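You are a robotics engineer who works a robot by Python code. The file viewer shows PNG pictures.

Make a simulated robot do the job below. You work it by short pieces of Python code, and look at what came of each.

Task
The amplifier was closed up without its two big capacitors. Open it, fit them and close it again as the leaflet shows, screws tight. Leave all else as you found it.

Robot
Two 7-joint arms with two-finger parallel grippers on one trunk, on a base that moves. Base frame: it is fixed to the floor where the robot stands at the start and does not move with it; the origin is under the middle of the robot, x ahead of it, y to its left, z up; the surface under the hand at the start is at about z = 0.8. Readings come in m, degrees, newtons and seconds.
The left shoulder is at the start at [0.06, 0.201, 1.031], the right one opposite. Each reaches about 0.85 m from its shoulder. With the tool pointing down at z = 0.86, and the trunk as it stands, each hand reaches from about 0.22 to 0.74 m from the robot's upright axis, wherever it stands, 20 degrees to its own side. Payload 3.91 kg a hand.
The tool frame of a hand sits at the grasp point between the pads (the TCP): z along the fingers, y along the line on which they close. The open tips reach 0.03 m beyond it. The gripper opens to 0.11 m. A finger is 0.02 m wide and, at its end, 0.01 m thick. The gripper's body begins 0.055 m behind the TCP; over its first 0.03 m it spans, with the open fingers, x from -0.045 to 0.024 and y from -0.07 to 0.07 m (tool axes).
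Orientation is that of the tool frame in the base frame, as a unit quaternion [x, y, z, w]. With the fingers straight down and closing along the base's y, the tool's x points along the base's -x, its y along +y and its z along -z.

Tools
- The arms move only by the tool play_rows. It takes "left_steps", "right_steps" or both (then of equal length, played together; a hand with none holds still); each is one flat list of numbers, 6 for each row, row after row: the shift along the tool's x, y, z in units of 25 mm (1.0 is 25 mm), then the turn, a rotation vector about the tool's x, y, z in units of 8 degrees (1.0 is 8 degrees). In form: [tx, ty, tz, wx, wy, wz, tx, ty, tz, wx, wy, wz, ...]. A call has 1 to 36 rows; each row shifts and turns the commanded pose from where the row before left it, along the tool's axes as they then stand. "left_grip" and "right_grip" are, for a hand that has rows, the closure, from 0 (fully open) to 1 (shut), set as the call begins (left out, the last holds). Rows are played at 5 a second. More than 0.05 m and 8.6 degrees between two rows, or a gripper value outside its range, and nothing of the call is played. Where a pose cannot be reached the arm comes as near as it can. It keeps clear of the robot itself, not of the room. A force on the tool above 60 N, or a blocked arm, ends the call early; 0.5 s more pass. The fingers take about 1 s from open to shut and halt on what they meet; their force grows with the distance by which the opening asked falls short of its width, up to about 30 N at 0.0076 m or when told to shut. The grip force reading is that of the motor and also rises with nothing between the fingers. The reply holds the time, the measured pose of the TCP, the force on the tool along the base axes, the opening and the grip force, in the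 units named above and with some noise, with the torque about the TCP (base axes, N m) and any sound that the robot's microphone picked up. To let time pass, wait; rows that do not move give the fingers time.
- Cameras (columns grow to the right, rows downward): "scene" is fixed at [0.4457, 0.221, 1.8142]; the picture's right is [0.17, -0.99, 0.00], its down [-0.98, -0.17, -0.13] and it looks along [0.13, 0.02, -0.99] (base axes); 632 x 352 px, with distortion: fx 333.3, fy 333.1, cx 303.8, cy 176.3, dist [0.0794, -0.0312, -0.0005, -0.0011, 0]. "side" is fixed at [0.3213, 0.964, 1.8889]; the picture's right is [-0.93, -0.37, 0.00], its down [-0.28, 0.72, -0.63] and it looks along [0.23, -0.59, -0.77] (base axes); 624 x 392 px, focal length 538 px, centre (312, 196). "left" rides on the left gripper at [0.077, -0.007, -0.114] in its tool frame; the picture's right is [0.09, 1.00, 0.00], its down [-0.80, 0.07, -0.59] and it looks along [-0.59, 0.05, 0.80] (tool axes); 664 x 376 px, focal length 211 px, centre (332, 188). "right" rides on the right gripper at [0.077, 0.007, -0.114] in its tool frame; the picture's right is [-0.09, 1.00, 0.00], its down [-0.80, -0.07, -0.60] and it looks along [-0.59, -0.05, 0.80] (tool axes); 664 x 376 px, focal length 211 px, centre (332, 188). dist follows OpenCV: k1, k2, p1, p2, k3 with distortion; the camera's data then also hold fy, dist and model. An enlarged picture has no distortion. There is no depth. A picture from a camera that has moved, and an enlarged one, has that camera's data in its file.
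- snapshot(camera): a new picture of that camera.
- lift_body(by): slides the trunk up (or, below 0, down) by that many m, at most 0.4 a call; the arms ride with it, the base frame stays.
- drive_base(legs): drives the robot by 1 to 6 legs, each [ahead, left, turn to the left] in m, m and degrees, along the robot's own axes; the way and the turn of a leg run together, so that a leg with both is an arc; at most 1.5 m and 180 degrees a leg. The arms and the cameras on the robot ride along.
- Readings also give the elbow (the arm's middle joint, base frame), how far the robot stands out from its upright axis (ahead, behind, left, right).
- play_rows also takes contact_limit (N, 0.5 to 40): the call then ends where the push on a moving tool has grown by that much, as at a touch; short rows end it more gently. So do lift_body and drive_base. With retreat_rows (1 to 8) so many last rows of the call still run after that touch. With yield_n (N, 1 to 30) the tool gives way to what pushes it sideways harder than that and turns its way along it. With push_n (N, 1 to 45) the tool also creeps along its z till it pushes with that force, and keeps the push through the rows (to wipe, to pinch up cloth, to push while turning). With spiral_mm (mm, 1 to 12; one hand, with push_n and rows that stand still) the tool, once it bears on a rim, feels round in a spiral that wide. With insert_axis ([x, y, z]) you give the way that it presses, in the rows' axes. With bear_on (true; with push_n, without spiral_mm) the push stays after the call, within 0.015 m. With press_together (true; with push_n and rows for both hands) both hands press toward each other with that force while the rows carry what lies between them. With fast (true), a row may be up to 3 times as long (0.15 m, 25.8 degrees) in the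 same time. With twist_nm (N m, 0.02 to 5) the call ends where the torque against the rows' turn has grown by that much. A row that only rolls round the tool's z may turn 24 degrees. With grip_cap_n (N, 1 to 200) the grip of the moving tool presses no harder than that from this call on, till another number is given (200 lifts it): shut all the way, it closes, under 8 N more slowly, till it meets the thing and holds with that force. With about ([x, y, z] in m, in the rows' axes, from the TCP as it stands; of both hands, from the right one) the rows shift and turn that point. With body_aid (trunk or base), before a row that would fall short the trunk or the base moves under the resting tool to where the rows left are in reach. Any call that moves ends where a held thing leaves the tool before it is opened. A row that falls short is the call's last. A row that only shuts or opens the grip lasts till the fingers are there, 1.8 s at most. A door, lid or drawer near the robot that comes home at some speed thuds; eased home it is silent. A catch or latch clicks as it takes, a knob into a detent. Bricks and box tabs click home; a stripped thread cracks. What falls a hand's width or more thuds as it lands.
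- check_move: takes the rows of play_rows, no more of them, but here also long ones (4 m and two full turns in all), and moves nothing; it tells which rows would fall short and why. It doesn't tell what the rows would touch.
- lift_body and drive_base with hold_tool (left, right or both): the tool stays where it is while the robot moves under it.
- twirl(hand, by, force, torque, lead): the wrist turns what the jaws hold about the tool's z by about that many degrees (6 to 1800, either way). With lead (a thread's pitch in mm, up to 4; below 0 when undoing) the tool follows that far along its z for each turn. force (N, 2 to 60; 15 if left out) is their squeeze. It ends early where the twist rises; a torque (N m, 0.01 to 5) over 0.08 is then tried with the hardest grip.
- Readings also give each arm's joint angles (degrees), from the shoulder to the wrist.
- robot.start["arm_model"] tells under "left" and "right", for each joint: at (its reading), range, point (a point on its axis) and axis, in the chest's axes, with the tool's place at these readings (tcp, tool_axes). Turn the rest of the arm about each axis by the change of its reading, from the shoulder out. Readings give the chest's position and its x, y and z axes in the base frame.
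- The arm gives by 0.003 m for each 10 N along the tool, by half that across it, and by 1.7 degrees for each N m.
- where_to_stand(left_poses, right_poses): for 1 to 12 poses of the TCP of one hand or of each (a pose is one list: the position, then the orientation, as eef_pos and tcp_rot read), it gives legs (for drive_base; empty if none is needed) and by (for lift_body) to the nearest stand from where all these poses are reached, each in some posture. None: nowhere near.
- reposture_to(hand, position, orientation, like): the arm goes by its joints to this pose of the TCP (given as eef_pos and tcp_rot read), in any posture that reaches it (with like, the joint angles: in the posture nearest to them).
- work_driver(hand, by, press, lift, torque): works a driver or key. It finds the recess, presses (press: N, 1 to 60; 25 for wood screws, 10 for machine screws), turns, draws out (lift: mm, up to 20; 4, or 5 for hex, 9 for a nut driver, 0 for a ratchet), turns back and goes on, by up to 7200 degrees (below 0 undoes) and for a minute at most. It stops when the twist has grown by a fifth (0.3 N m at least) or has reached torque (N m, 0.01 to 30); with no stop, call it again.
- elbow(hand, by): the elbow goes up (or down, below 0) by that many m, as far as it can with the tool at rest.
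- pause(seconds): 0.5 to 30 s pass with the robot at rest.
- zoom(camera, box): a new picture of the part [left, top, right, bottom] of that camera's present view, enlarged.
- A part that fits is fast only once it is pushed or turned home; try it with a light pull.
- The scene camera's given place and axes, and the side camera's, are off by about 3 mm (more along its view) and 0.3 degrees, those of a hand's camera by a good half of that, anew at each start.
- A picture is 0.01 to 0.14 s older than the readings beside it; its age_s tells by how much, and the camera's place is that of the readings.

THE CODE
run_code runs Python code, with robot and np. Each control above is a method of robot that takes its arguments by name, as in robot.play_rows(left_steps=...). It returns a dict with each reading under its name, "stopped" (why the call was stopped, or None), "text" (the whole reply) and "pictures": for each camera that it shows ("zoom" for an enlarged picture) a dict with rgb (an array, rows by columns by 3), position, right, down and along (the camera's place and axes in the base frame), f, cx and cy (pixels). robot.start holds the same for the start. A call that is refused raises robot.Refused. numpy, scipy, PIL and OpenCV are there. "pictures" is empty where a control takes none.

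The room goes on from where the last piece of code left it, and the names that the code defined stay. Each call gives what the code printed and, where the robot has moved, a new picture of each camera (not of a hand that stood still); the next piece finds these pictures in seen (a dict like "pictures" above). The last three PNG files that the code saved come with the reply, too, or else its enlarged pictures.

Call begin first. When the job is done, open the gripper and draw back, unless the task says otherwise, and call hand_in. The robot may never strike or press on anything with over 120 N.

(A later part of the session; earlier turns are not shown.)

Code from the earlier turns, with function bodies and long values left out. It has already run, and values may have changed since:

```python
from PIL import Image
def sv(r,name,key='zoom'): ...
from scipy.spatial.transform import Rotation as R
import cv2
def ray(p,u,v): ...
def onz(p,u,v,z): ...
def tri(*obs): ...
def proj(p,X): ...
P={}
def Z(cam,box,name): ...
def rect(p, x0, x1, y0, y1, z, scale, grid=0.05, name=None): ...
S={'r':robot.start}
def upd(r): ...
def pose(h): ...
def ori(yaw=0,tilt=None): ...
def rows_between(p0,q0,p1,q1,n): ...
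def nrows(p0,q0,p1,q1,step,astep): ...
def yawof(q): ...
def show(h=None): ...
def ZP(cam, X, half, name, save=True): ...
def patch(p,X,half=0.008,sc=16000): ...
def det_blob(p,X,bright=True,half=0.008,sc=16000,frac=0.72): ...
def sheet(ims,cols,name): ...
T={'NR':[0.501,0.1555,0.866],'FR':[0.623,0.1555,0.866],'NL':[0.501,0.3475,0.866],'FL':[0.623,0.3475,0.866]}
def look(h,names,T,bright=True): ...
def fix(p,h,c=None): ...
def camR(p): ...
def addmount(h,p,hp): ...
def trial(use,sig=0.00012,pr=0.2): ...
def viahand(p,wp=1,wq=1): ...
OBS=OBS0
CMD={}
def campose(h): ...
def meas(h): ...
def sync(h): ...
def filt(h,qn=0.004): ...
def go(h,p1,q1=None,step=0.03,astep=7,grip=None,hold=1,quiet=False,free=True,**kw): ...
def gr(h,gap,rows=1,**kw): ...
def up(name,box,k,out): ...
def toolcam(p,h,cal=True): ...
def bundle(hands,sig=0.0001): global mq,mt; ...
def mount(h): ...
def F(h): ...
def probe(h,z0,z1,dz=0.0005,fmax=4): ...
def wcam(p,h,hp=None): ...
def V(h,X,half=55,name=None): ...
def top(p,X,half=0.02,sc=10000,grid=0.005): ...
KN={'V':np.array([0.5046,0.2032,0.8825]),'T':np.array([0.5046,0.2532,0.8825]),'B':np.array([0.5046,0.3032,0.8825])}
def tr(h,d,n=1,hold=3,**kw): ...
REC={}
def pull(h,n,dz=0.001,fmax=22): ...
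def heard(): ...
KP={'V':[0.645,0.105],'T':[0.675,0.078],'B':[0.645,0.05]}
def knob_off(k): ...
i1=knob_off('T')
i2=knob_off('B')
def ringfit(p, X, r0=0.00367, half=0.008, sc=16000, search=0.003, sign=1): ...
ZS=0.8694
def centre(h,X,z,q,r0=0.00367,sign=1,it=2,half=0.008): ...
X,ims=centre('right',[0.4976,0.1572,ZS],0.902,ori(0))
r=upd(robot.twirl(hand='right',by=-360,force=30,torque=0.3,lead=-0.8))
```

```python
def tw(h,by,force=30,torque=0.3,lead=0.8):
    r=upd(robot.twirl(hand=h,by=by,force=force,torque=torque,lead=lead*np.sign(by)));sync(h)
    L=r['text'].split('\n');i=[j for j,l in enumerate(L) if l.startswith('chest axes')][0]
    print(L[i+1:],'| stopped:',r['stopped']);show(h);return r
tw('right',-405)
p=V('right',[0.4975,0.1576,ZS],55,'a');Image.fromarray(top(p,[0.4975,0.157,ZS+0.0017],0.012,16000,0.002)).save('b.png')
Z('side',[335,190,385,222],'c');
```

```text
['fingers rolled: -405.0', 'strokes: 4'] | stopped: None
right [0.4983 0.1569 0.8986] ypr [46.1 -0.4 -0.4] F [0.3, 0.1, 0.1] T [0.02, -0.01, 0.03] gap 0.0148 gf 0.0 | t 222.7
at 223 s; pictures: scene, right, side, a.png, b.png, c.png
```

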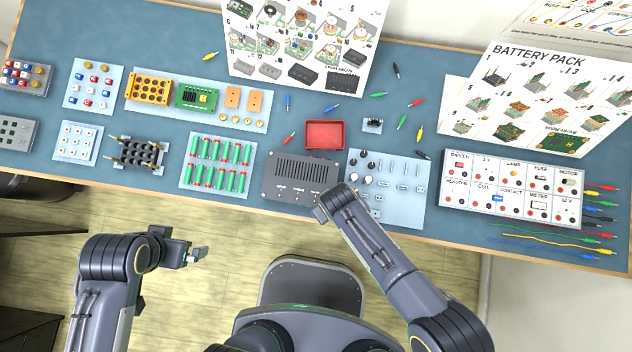

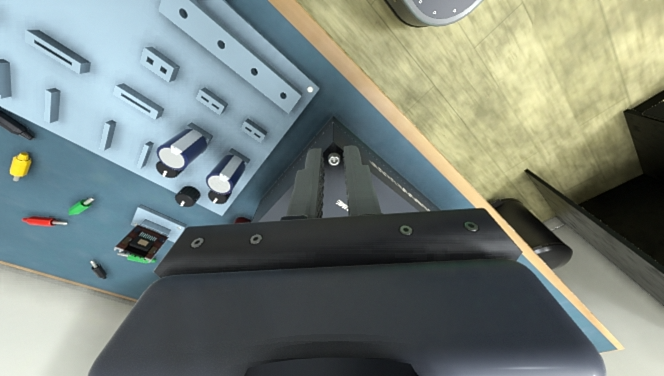

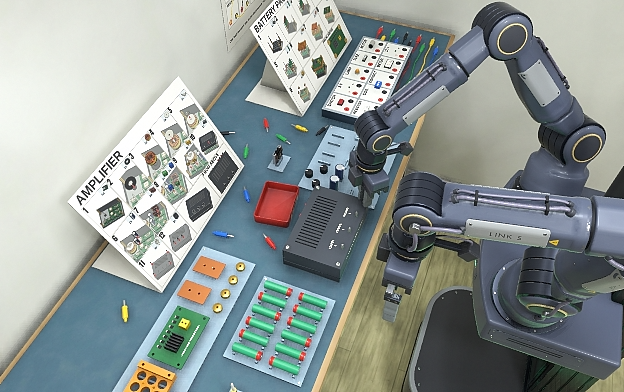

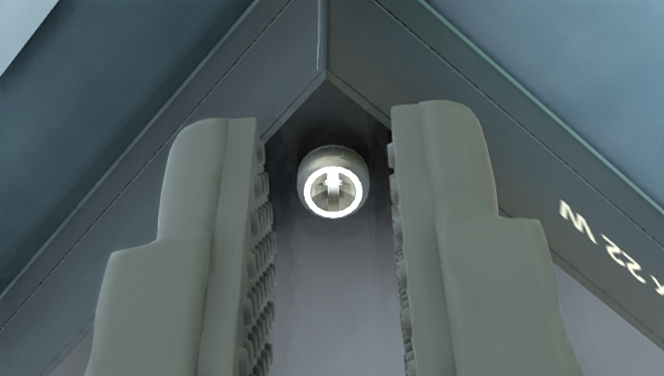

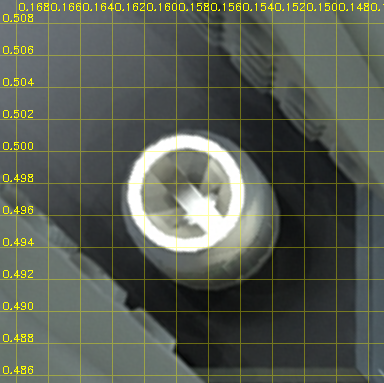

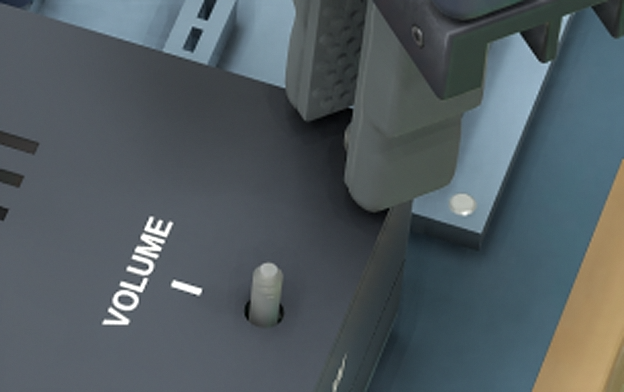

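```python
def intool(h,zt=0.0255,name=None):
    # ring of the screw head as seen in the tool frame, assuming it lies at tool z = zt
    c,q=CMD[h];X=c+q.apply([0,0,zt]);p=V(h,X,55,name);W,im,r,s=ringfit(p,X)
    d=q.inv().apply(W-c);print('ring in tool',np.round(d*1e3,2),'r',round(r*1e3,2),'score',round(s,1));return d,im
intool('right')
tw('right',-720)
d,im=intool('right',name='a');Image.fromarray(im).save('b.png')
```

```text
ring in tool [ 0.79  0.3  25.49] r 3.59 score 17.3
['fingers rolled: -710.0', 'strokes: 5', 'stopped: it has come off its thread and is still held'] | stopped: it has come off its thread and is still held
right [0.4968 0.1574 0.9048] ypr [-143.8   -0.     0.1] F [0.1, -0.1, 0.8] T [-0.03, -0.02, 0.0] gap 0.0078 gf 29.5 | t 267.1 it has come off its thread and is still held
ring in tool [ 4.26 -0.52 25.5 ] r 3.58 score 3.6
at 267 s; pictures: scene, right, side, a.png, b.png
```

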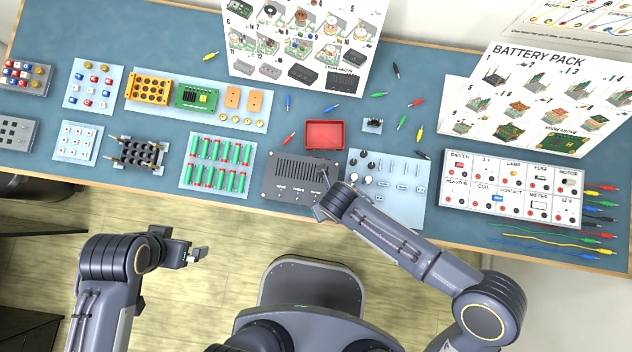

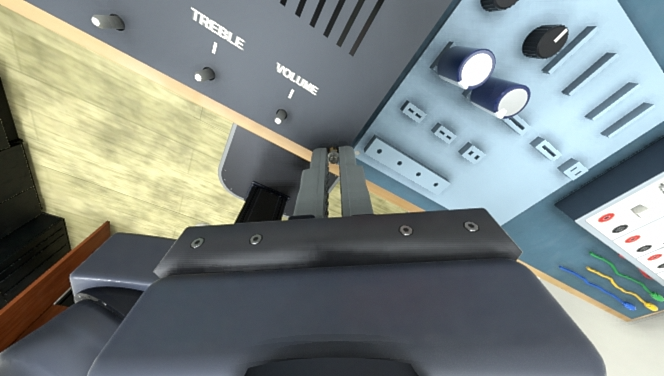

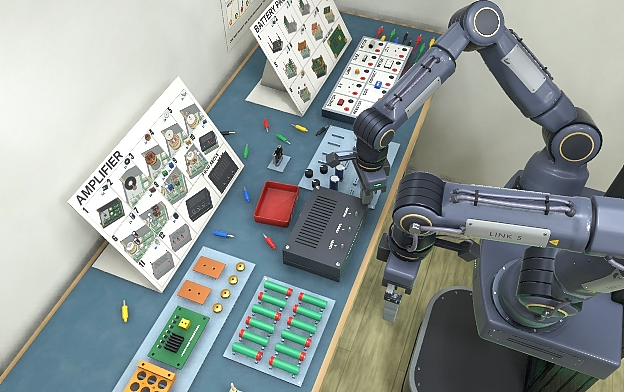

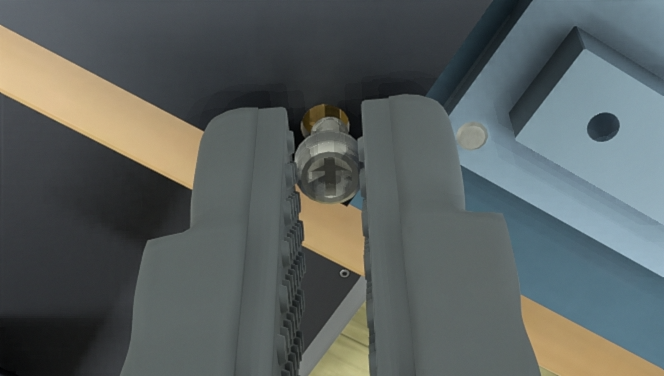

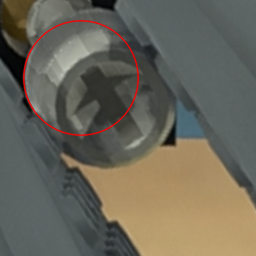

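```python
def j7(h): return S['r'][h+'_joint angles'][6]
def unwind(h,yaw,j7t,p=None):
    # roll to the given yaw by the way that brings joint 7 nearest to j7t
    c,q=CMD[h];y0=yawof(q)[0];d=(yaw-y0+180)%360-180
    sg=-1 if h=='right' else J7S
    d=min([d,d+360,d-360],key=lambda e:abs(j7(h)+sg*e-j7t))
    n=int(np.ceil(abs(d)/20))
    if n>0:
        rows=[0,0,0,0,0,-d/n/8]*n;upd(robot.play_rows(**{h+'_steps':[float(x) for x in rows]}))
        CMD[h]=(c,q*R.from_rotvec([0,0,-np.radians(d)]))
    go(h,c if p is None else p,ori(yaw))
J7S=1
tr('right',[0,0,0.02],n=4,contact_limit=6);show('right');print(j7('right'))
unwind('right',90,-30);print(j7('right'))
p=robot.snapshot(camera='side')['pictures']['side'];u,v=proj(p,CMD['right'][0]-[0,0,0.03]);Z('side',[u-26,v-16,u+26,v+16],'a');V('right',CMD['right'][0]-[0,0,0.028],55,'b');
```

```text
right [0.498  0.1556 0.9247] ypr [-143.8   -0.     0.1] F [0.7, -0.9, -0.4] T [0.01, 0.0, 0.0] gap 0.0078 gf 29.8 | t 268.7 
-155.1
right [0.4978 0.1565 0.9251] ypr [90.3  0.2  0.2] F [0.3, 0.1, -0.3] T [0.03, 0.01, 0.02] gap 0.0078 gf 30.0 | t 271.0 
-42.2
at 271 s; pictures: scene, right, side, a.png, b.png
```

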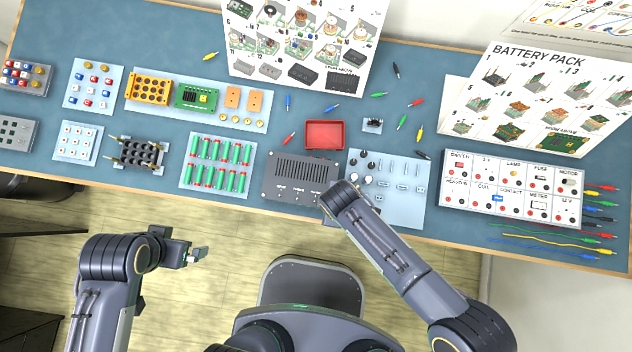

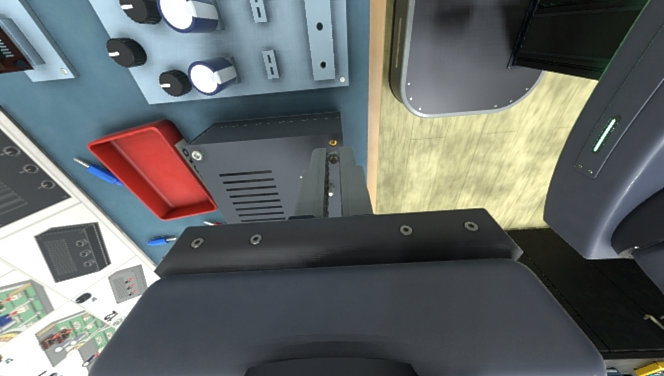

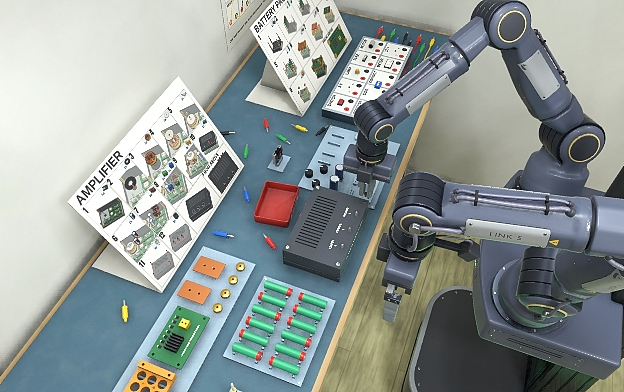

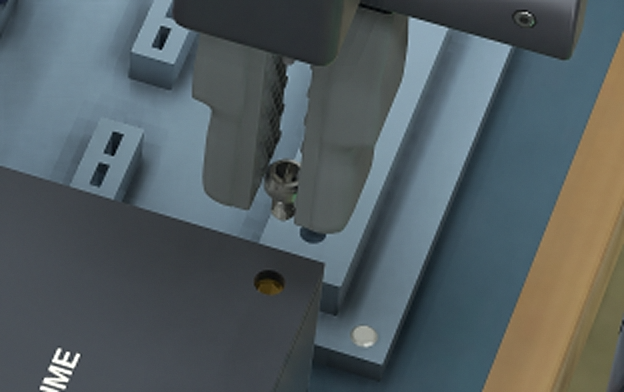

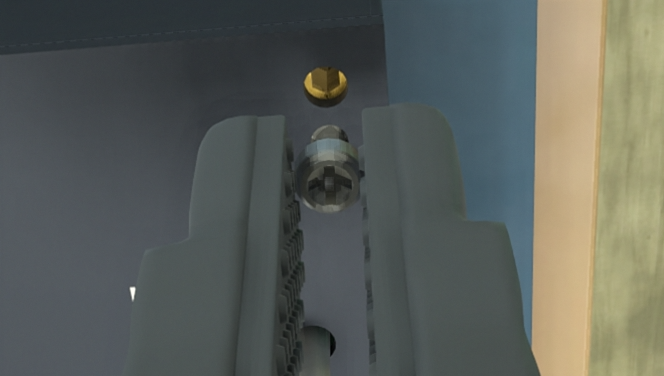

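```python
def onx(p,u,v,x=0):
    o,d=ray(p,u,v);return o+d*(x-o[0])/d[0]
t=toolcam(P['b']['raw'],'right')
print('head top',onx(t,329,186),onz(t,329,186,0.0255),'tip',onx(t,329,141))
go('right',[0.502,0.0179,0.925],ori(0));go('right',[0.502,0.0179,0.875],ori(0))
X,ims=centre('right',T['H3'],0.866,ori(0),r0=0.0028,sign=-1,it=1);sheet(ims,2,'a');V('right',X,55,'b');
```

```text
head top [ 0.     -0.0002  0.0285] [ 0.0016 -0.0001  0.0255] tip [ 0.     -0.0001  0.0407]
right [0.5026 0.0191 0.9235] ypr [-0.  -0.1  0.2] F [0.7, -0.2, 0.3] T [-0.01, 0.0, 0.0] gap 0.0078 gf 29.7 | t 274.3 
right [0.5024 0.0181 0.8737] ypr [0.  0.  0.2] F [-0.1, -0.6, -0.8] T [-0.01, 0.0, 0.02] gap 0.0078 gf 29.7 | t 275.0 
seen [0.5034 0.019  0.8154] off mm [1.47 1.11] r 2.88 score 8.0
at 276 s; pictures: scene, right, side, a.png, b.png
```

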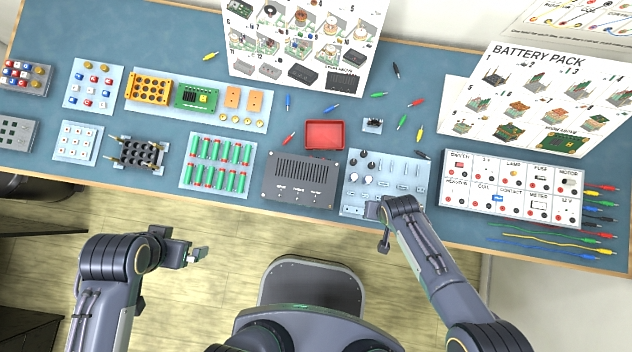

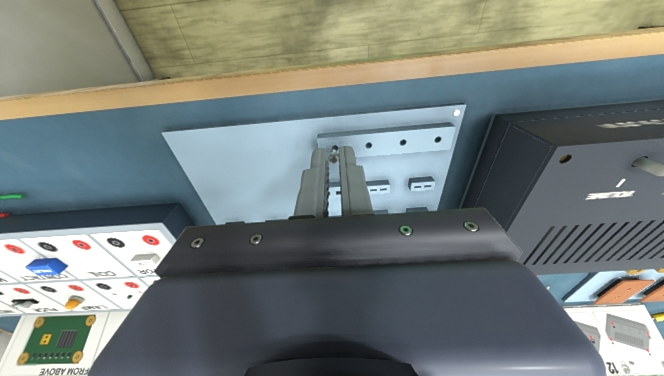

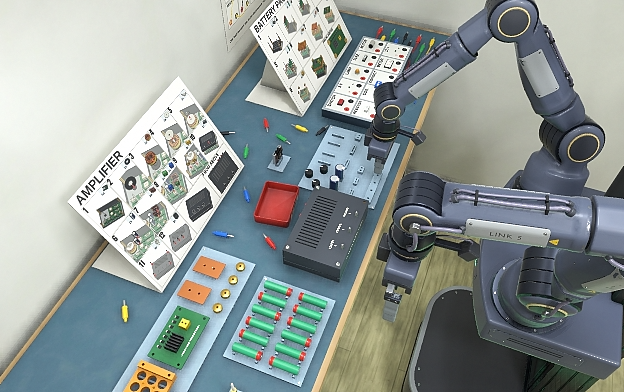

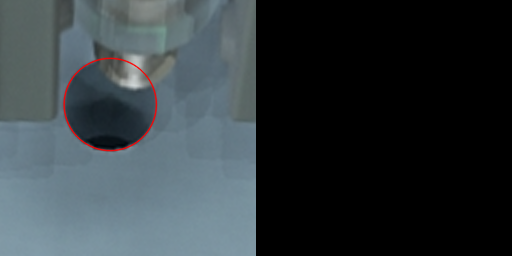

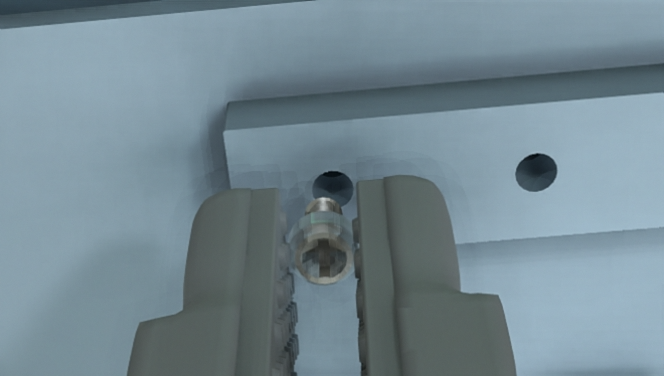

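```python
go('right',[0.5028,0.0188,0.859],step=0.005,free=False,hold=2);V('right',T['H3'],55,'a')
r=go('right',[0.5028,0.0188,0.846],step=0.001,contact_limit=2.5,hold=0,free=False);print(CMD['right'][0]);V('right',T['H3'],55,'b');
```

```text
right [0.5029 0.0181 0.8582] ypr [-0.  -0.1  0.2] F [0.4, 0.6, -0.1] T [0.01, 0.03, 0.03] gap 0.0078 gf 30.0 | t 276.9 
right [0.5016 0.0205 0.8481] ypr [-0.  -0.1  0.2] F [-0.6, 0.2, 0.2] T [0.0, 0.01, -0.02] gap 0.0078 gf 30.1 | t 280.4 stopped in row 14 (right hand): the force on the tool changed by as much as was asked; the commanded pose now lies on the row's line, as far along as the tool got
[0.5019 0.02   0.847 ]
at 280 s; pictures: scene, right, side, a.png, b.png
```

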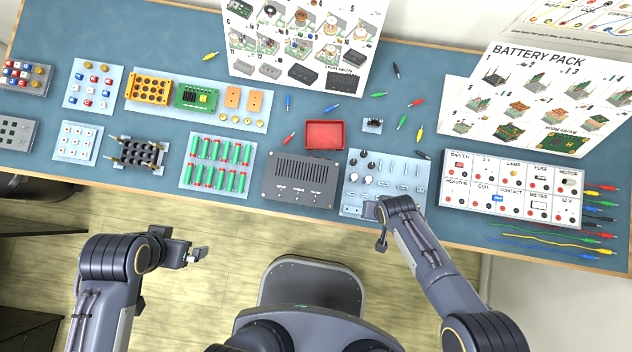

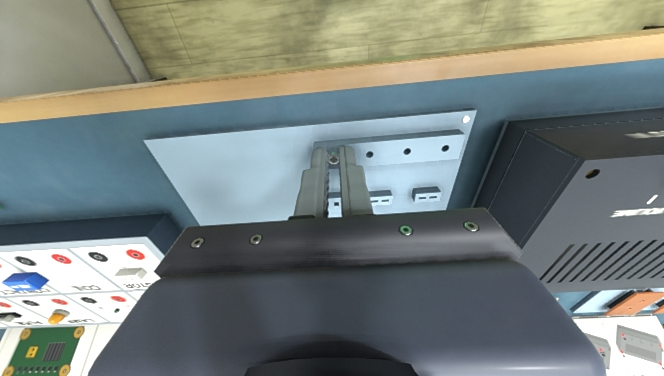

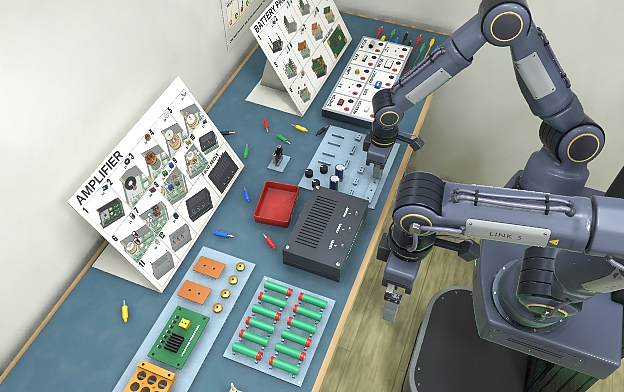

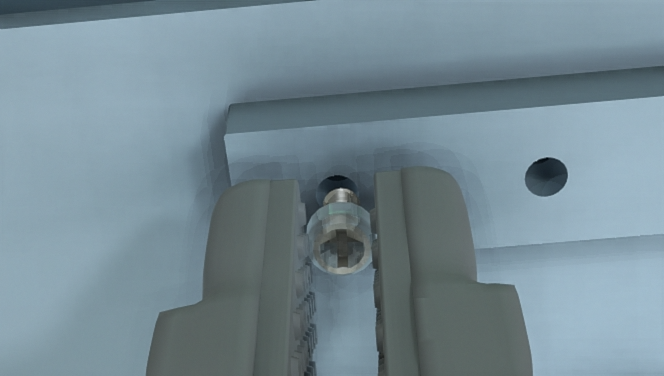

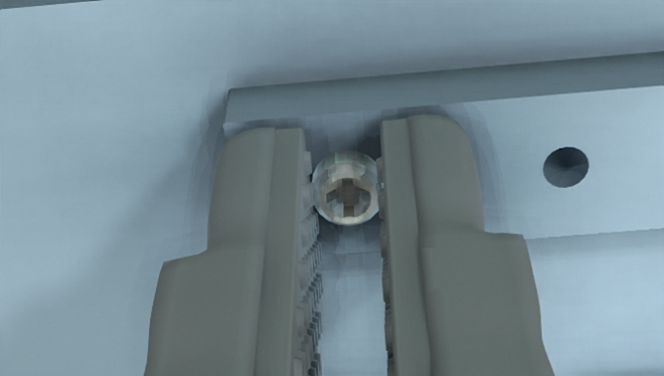

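```python
gr('right',0.018,2);tr('right',[0,0,0.02],n=2);V('right',T['H3'],55,'a')
go('right',[0.502,0.018,0.93],ori(0));go('right',[0.619,0.157,0.93],ori(0),grip=1-0.02/0.11);go('right',[0.619,0.157,0.91],ori(0))
X,ims=centre('right',[0.6192,0.1572,ZS],0.902,ori(0));sheet(ims,2,'b');print(S['r']['right_joint angles'])
```

```text
right [0.5028 0.0148 0.9304] ypr [0.  0.  0.2] F [-0.1, -0.1, -0.2] T [-0.01, -0.01, 0.0] gap 0.0178 gf 0.0 | t 283.5 
right [0.6195 0.1573 0.9287] ypr [ 0.   0.  -0.2] F [0.1, -0.3, 0.0] T [0.01, -0.01, -0.01] gap 0.02 gf 0.1 | t 285.7 
right [0.6185 0.1561 0.9095] ypr [ 0.   0.  -0.2] F [0.7, 0.2, 0.0] T [0.0, -0.01, 0.01] gap 0.02 gf 0.0 | t 286.3 
seen [0.6202 0.1578 0.8694] off mm [0.97 0.58] r 3.61 score 9.7
seen [0.62   0.1575 0.8694] off mm [-0.19 -0.33] r 3.59 score 8.8
[-29.3, 65.1, -10.7, 53.9, -9.4, 69.9, 27.7]
at 288 s; pictures: scene, right, side, a.png, b.png
```

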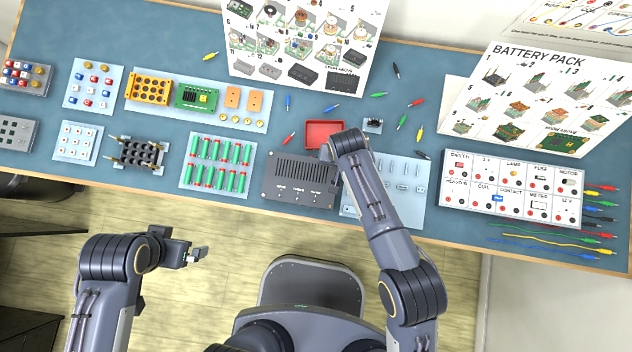

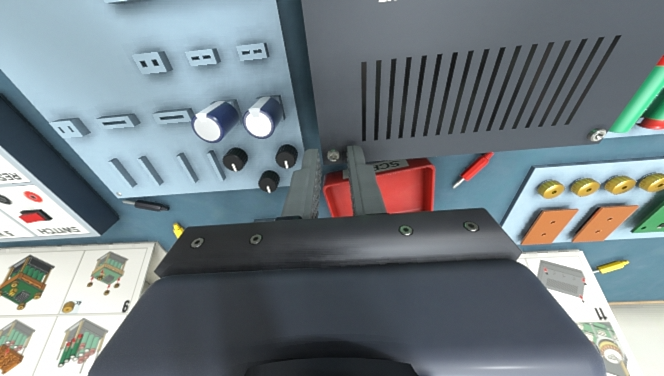

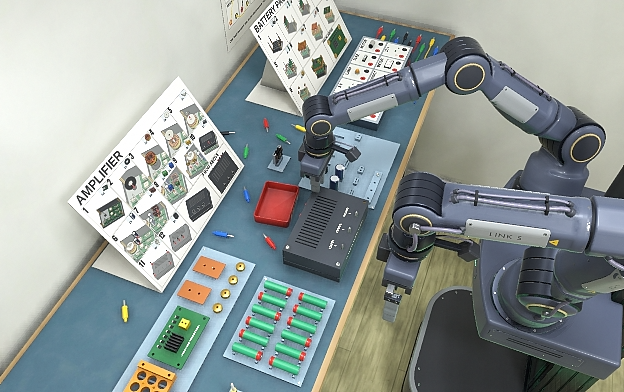

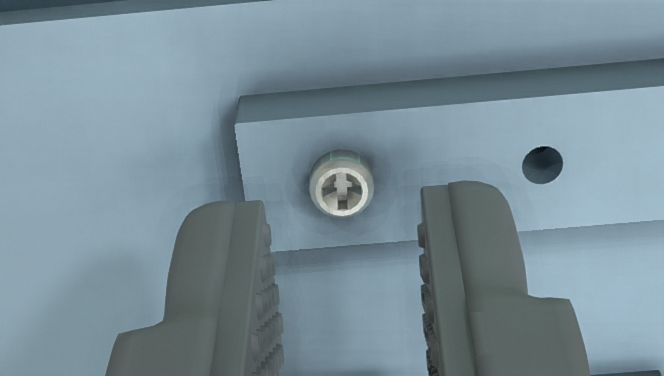

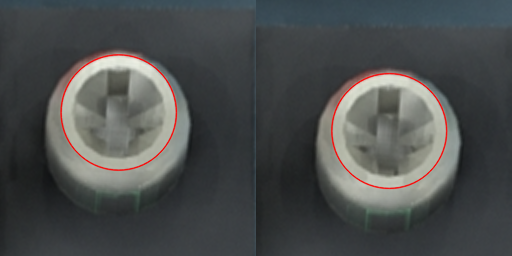

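```python
def grip_screw(h,X,z=0.8952):
    r=go(h,[X[0],X[1],z],step=0.002,contact_limit=4,free=False)
    gr(h,0,4);show(h)
REC['FR']=X.copy()
grip_screw('right',[0.6200,0.1576])
tw('right',-1800,lead=0.8)
V('right',CMD['right'][0]-[0,0,0.028],55,'a');print(j7('right'))
```

```text
right [0.62   0.1583 0.8943] ypr [ 0.   0.  -0.2] F [0.3, -1.2, 1.0] T [-0.01, 0.01, 0.01] gap 0.02 gf 0.1 | t 288.9 
right [0.62   0.1583 0.8949] ypr [ 0.   0.  -0.2] F [-0.5, -1.0, -0.2] T [0.0, 0.03, -0.03] gap 0.0079 gf 29.8 | t 290.3 
['fingers rolled: -920.0', 'strokes: 6'] | stopped: None
right [0.6202 0.1571 0.8995] ypr [-159.7   -0.8   -0.3] F [0.2, 0.3, 0.0] T [0.01, -0.01, 0.01] gap 0.0159 gf 0.0 | t 353.0 
-159.4
at 353 s; pictures: scene, right, side, a.png
```

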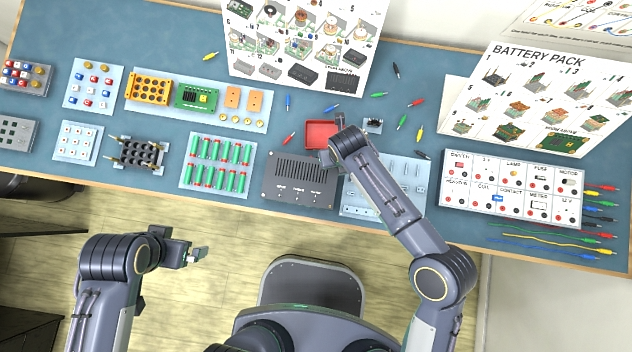

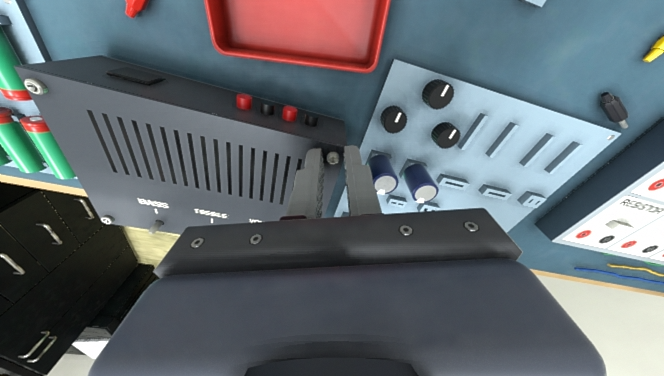

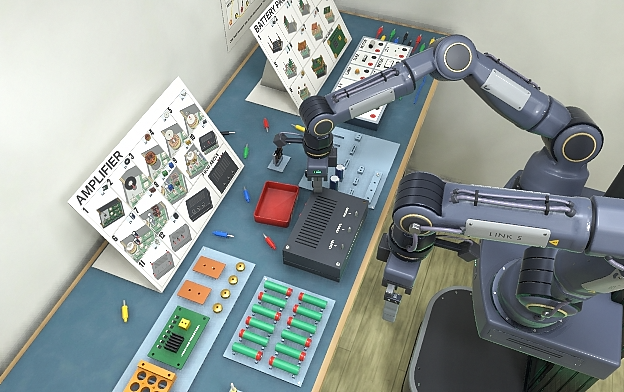

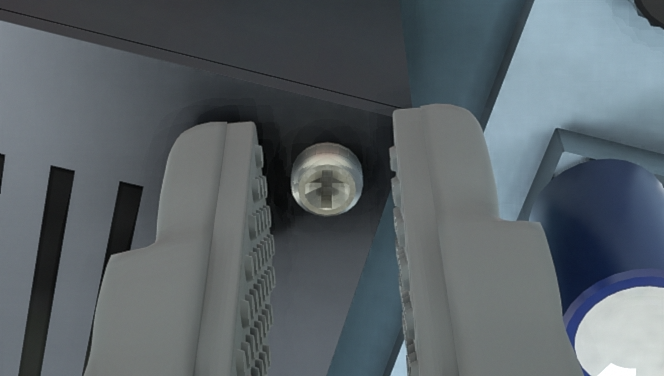

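```python
go('right',[0.6200,0.1575,0.897],ori(yawof(CMD['right'][1])[0]),step=0.001,contact_limit=4,free=False)
V('right',CMD['right'][0]-[0,0,0.028],55,'a')
tw('right',-900,lead=0.8)
V('right',CMD['right'][0]-[0,0,0.028],55,'b');print(j7('right'))
```

```text
right [0.6189 0.1581 0.8958] ypr [-159.9    0.2    0.2] F [-0.4, -0.4, -1.0] T [0.03, 0.0, 0.02] gap 0.0159 gf 0.1 | t 354.0 
['fingers rolled: -720.0', 'strokes: 5', 'stopped: it has come off its thread and is still held'] | stopped: it has come off its thread and is still held
right [0.6209 0.1563 0.9052] ypr [-159.6   -0.2    0.1] F [1.6, -0.4, -0.4] T [0.04, -0.01, 0.03] gap 0.0073 gf 30.0 | t 406.7 it has come off its thread and is still held
-159.6
at 407 s; pictures: scene, right, side, a.png, b.png
```

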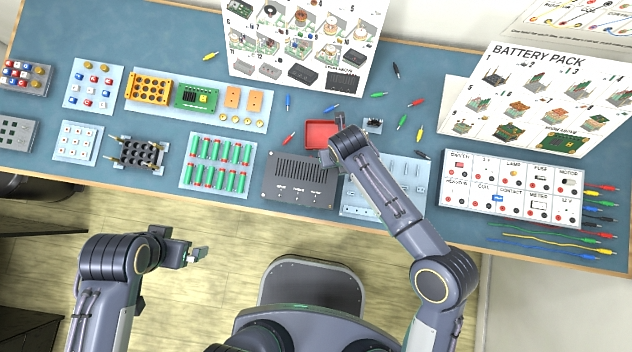

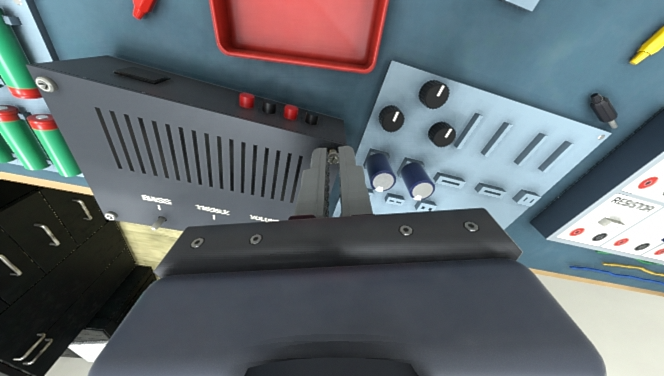

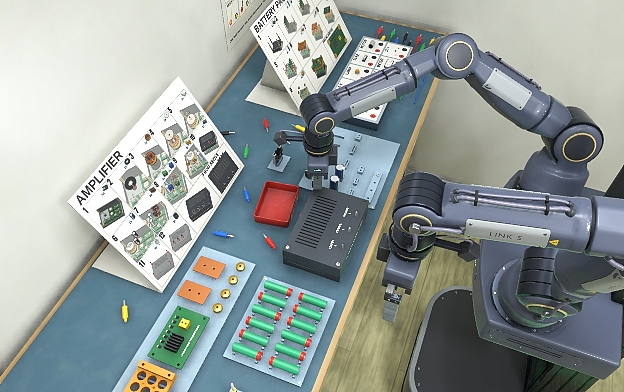

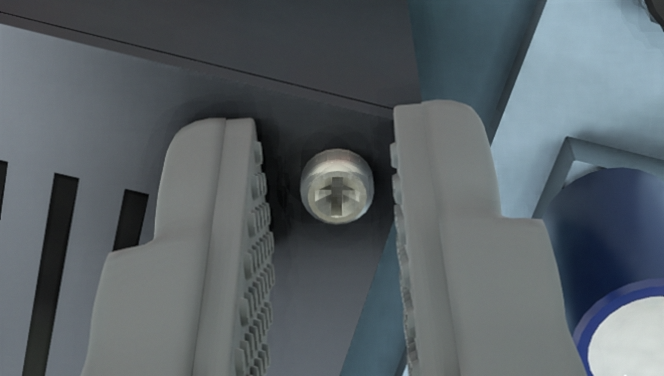

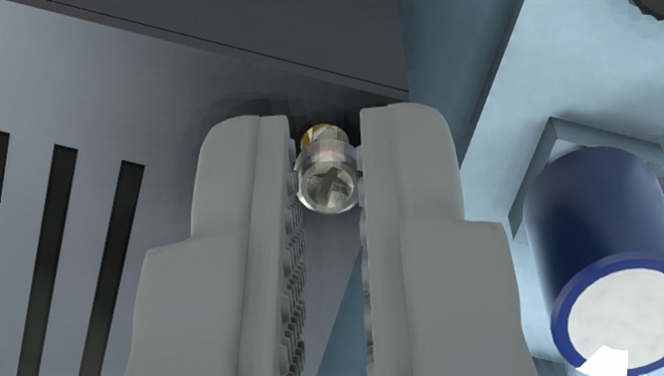

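```python
def sidez(X,name,w=26,cam='side'):
    p=robot.snapshot(camera=cam)['pictures'][cam];u,v=proj(p,X);return Z(cam,[u-w,v-w*0.62,u+w,v+w*0.62],name)
tr('right',[0,0,0.02],n=4,contact_limit=6);show('right')
unwind('right',90,-60);sidez(CMD['right'][0]-[0,0,0.03],'a')
go('right',[0.502,0.046,0.925],ori(0));go('right',[0.502,0.046,0.875],ori(0))
X,ims=centre('right',T['H2'],0.868,ori(0),r0=0.0028,sign=-1,it=1);sheet(ims,2,'b');V('right',X,55,'c');
```

```text
right [0.6182 0.1565 0.924 ] ypr [-159.6   -0.2    0.1] F [-0.2, -0.3, 0.3] T [-0.03, 0.0, -0.03] gap 0.0073 gf 30.2 | t 408.3 
right [0.6197 0.1575 0.9242] ypr [90.2  0.2 -0.2] F [0.1, -0.1, -1.2] T [0.03, 0.01, -0.01] gap 0.0073 gf 30.1 | t 410.4 
right [0.4993 0.0472 0.9244] ypr [-0.2  0.2 -0. ] F [-0.5, 0.3, -0.8] T [-0.02, 0.02, -0.02] gap 0.0073 gf 30.4 | t 413.5 
right [0.5002 0.0483 0.8764] ypr [-0.1  0.1  0.1] F [-0.1, 0.3, 0.1] T [-0.01, -0.02, 0.0] gap 0.0073 gf 29.9 | t 414.4 
seen [0.5018 0.0457 0.8154] off mm [-0.17 -0.17] r 2.85 score 10.7
at 415 s; pictures: scene, right, side, a.png, b.png, c.png
```

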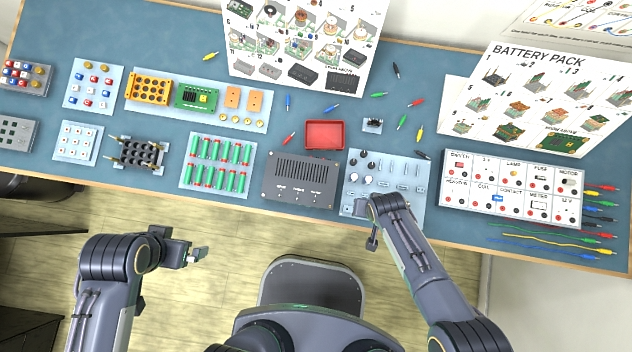

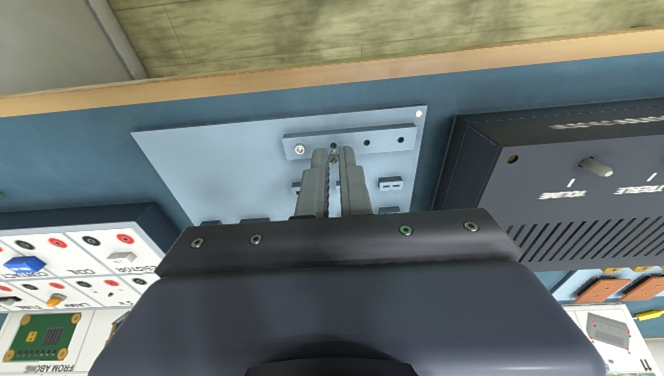

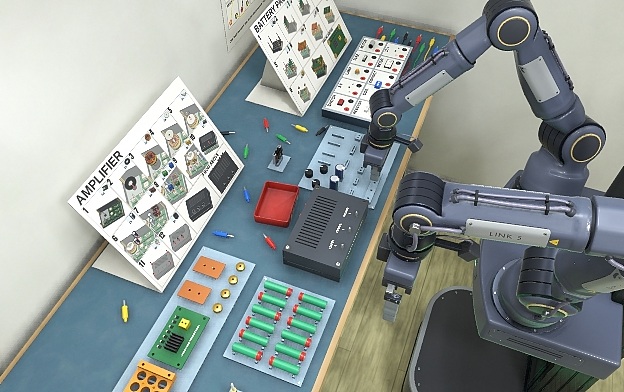

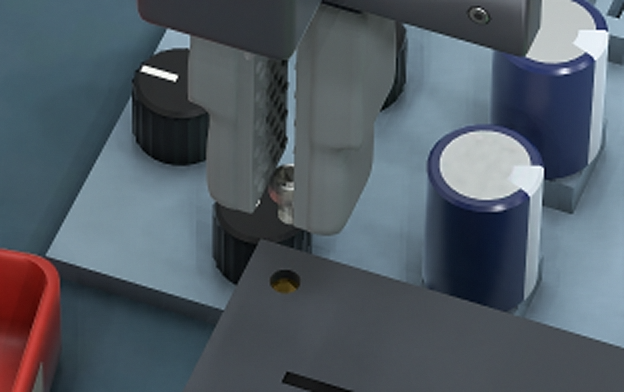

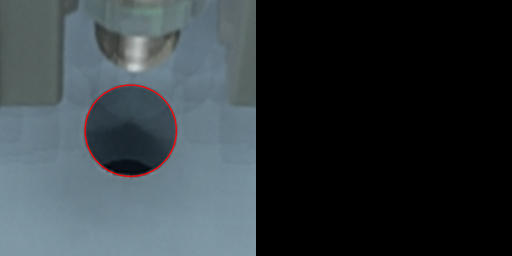

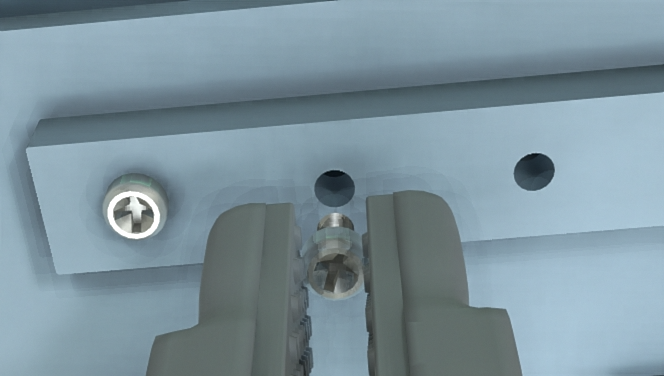

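```python
go('right',[X[0]-0.0003,X[1],0.859],step=0.005,free=False,hold=1)
r=go('right',[X[0]-0.0003,X[1],0.8455],step=0.001,contact_limit=2.5,hold=0,free=False);print(CMD['right'][0]);V('right',T['H2'],55,'a');
if CMD['right'][0][2]<0.8495:
    gr('right',0.018,2);tr('right',[0,0,0.02],n=2);V('right',T['H2'],55,'b')
```

```text
right [0.5019 0.0448 0.8578] ypr [ 0.  -0.2  0. ] F [1.0, 0.0, -0.2] T [-0.03, 0.01, -0.02] gap 0.0073 gf 30.0 | t 415.8 
right [0.5009 0.0452 0.849 ] ypr [ 0.  -0.2  0. ] F [1.7, -0.9, -0.2] T [-0.01, -0.06, 0.02] gap 0.0073 gf 30.1 | t 418.3 stopped in row 10 (right hand): the force on the tool changed by as much as was asked; the commanded pose now lies on the row's line, as far along as the tool got
[0.5009 0.0447 0.8493]
at 420 s; pictures: scene, right, side, a.png, b.png
```

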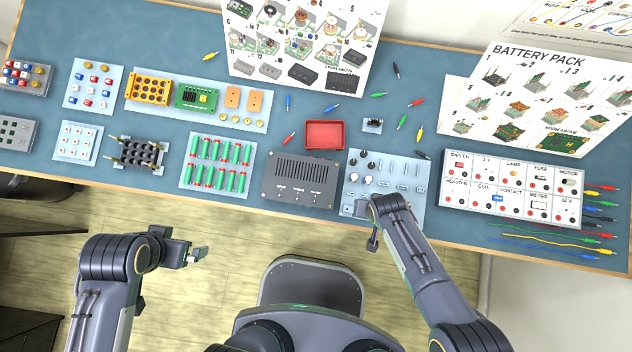

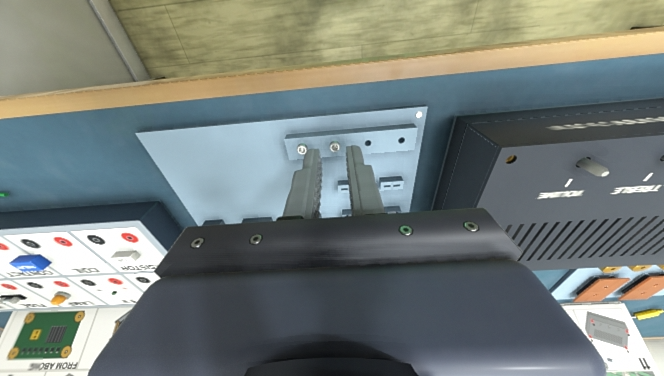

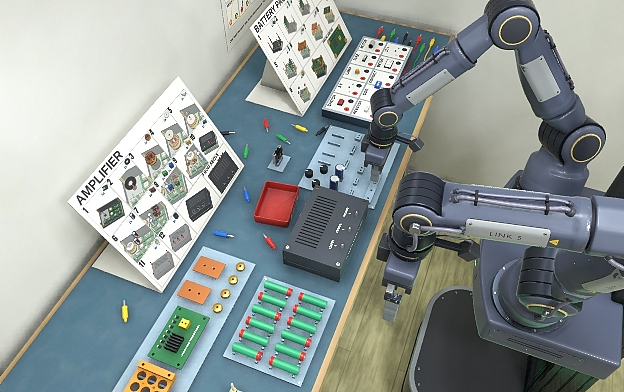

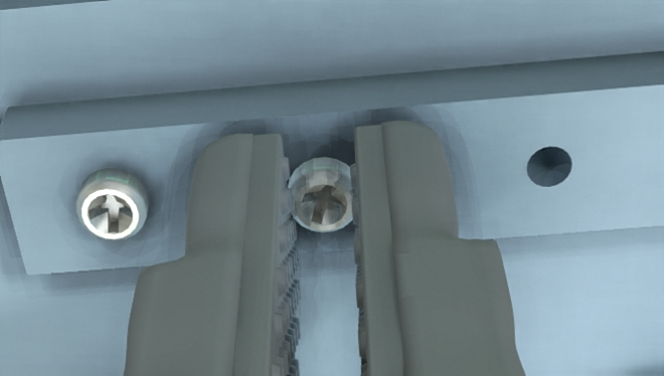

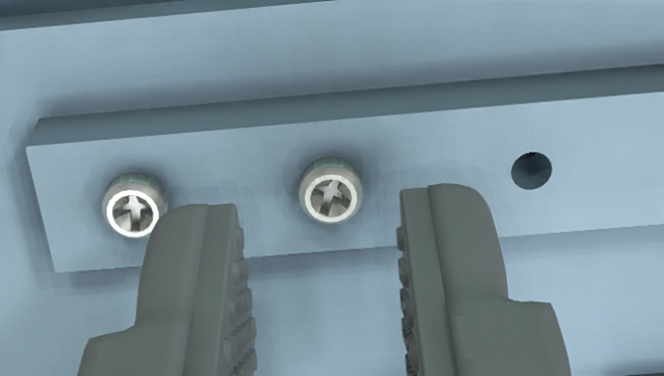

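```python
go('right',[0.50,0.04,0.95],ori(0),quiet=True);go('right',[0.45,-0.2,1.0],ori(0))
sync('left')
go('left',[0.50,0.349,1.0],ori(0))
ims=[]
def look2(h,names,r0=0.00367,sign=1):
    for k in names:
        p=ZP(h,T[k],55,'tmp',save=False);addmount(h,p,p['hand'])
        W,im,r,s=ringfit(p,T[k],r0,half=0.010,search=0.005,sign=sign);ims.append(im);OBS.append((h,k,p,proj(p,W)));print(k,W,round(r*1e3,2),round(s,1))
n0=len(OBS)
for pos,yaw,ns in [([0.50,0.349,0.92],0,['NL']),([0.54,0.349,0.93],0,['NL']),([0.50,0.349,0.92],60,['NL']),([0.50,0.349,0.92],-60,['NL']),([0.50,0.349,0.92],-110,['NL']),([0.62,0.349,0.92],-50,['FL']),([0.62,0.349,0.92],0,['FL']),([0.62,0.349,0.92],40,['FL'])]:
    go('left',pos,ori(yaw),hold=2,quiet=True);look2('left',ns);print(j7('left'))
sheet(ims,4,'a')
go('left',[0.56,0.30,0.93],ori(0))
FL_={}
FL_['b']=(Z('left',[195,112,305,174],'b'),S['r']['left_finger_gap']);FL_['c']=(Z('left',[355,128,465,190],'c'),S['r']['left_finger_gap'])
```

```text
right [ 0.4491 -0.1994  1.0015] ypr [0.  0.2 0.2] F [0.0, 0.5, 0.9] T [0.01, 0.02, 0.02] gap 0.0184 gf 0.1 | t 423.8 
left [0.4966 0.351  0.9996] ypr [-0.1 -0.1  0.2] F [0.0, 0.8, -0.7] T [0.01, -0.01, 0.01] gap 0.1099 gf 0.1 | t 426.6 
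NL [0.4983 0.3489 0.8694] 3.62 13.5
17.5
NL [0.4984 0.3481 0.8694] 3.59 14.2
15.1
NL [0.4973 0.3484 0.8694] 3.59 11.1
71.0
NL [0.4977 0.3498 0.8694] 3.59 14.5
-37.9
NL [0.4971 0.3509 0.8694] 3.87 5.9
-83.1
FL [0.6193 0.3492 0.8694] 3.62 12.4
-35.1
FL [0.6199 0.3486 0.8694] 3.59 12.4
10.5
FL [0.6204 0.3481 0.8694] 3.59 12.3
46.5
left [0.5593 0.3017 0.9325] ypr [-0.3 -0.  -0.1] F [0.9, -0.3, -0.7] T [0.01, 0.03, -0.01] gap 0.1099 gf 0.0 | t 445.3
at 445 s; pictures: scene, right, left, side, a.png, b.png, c.png
```

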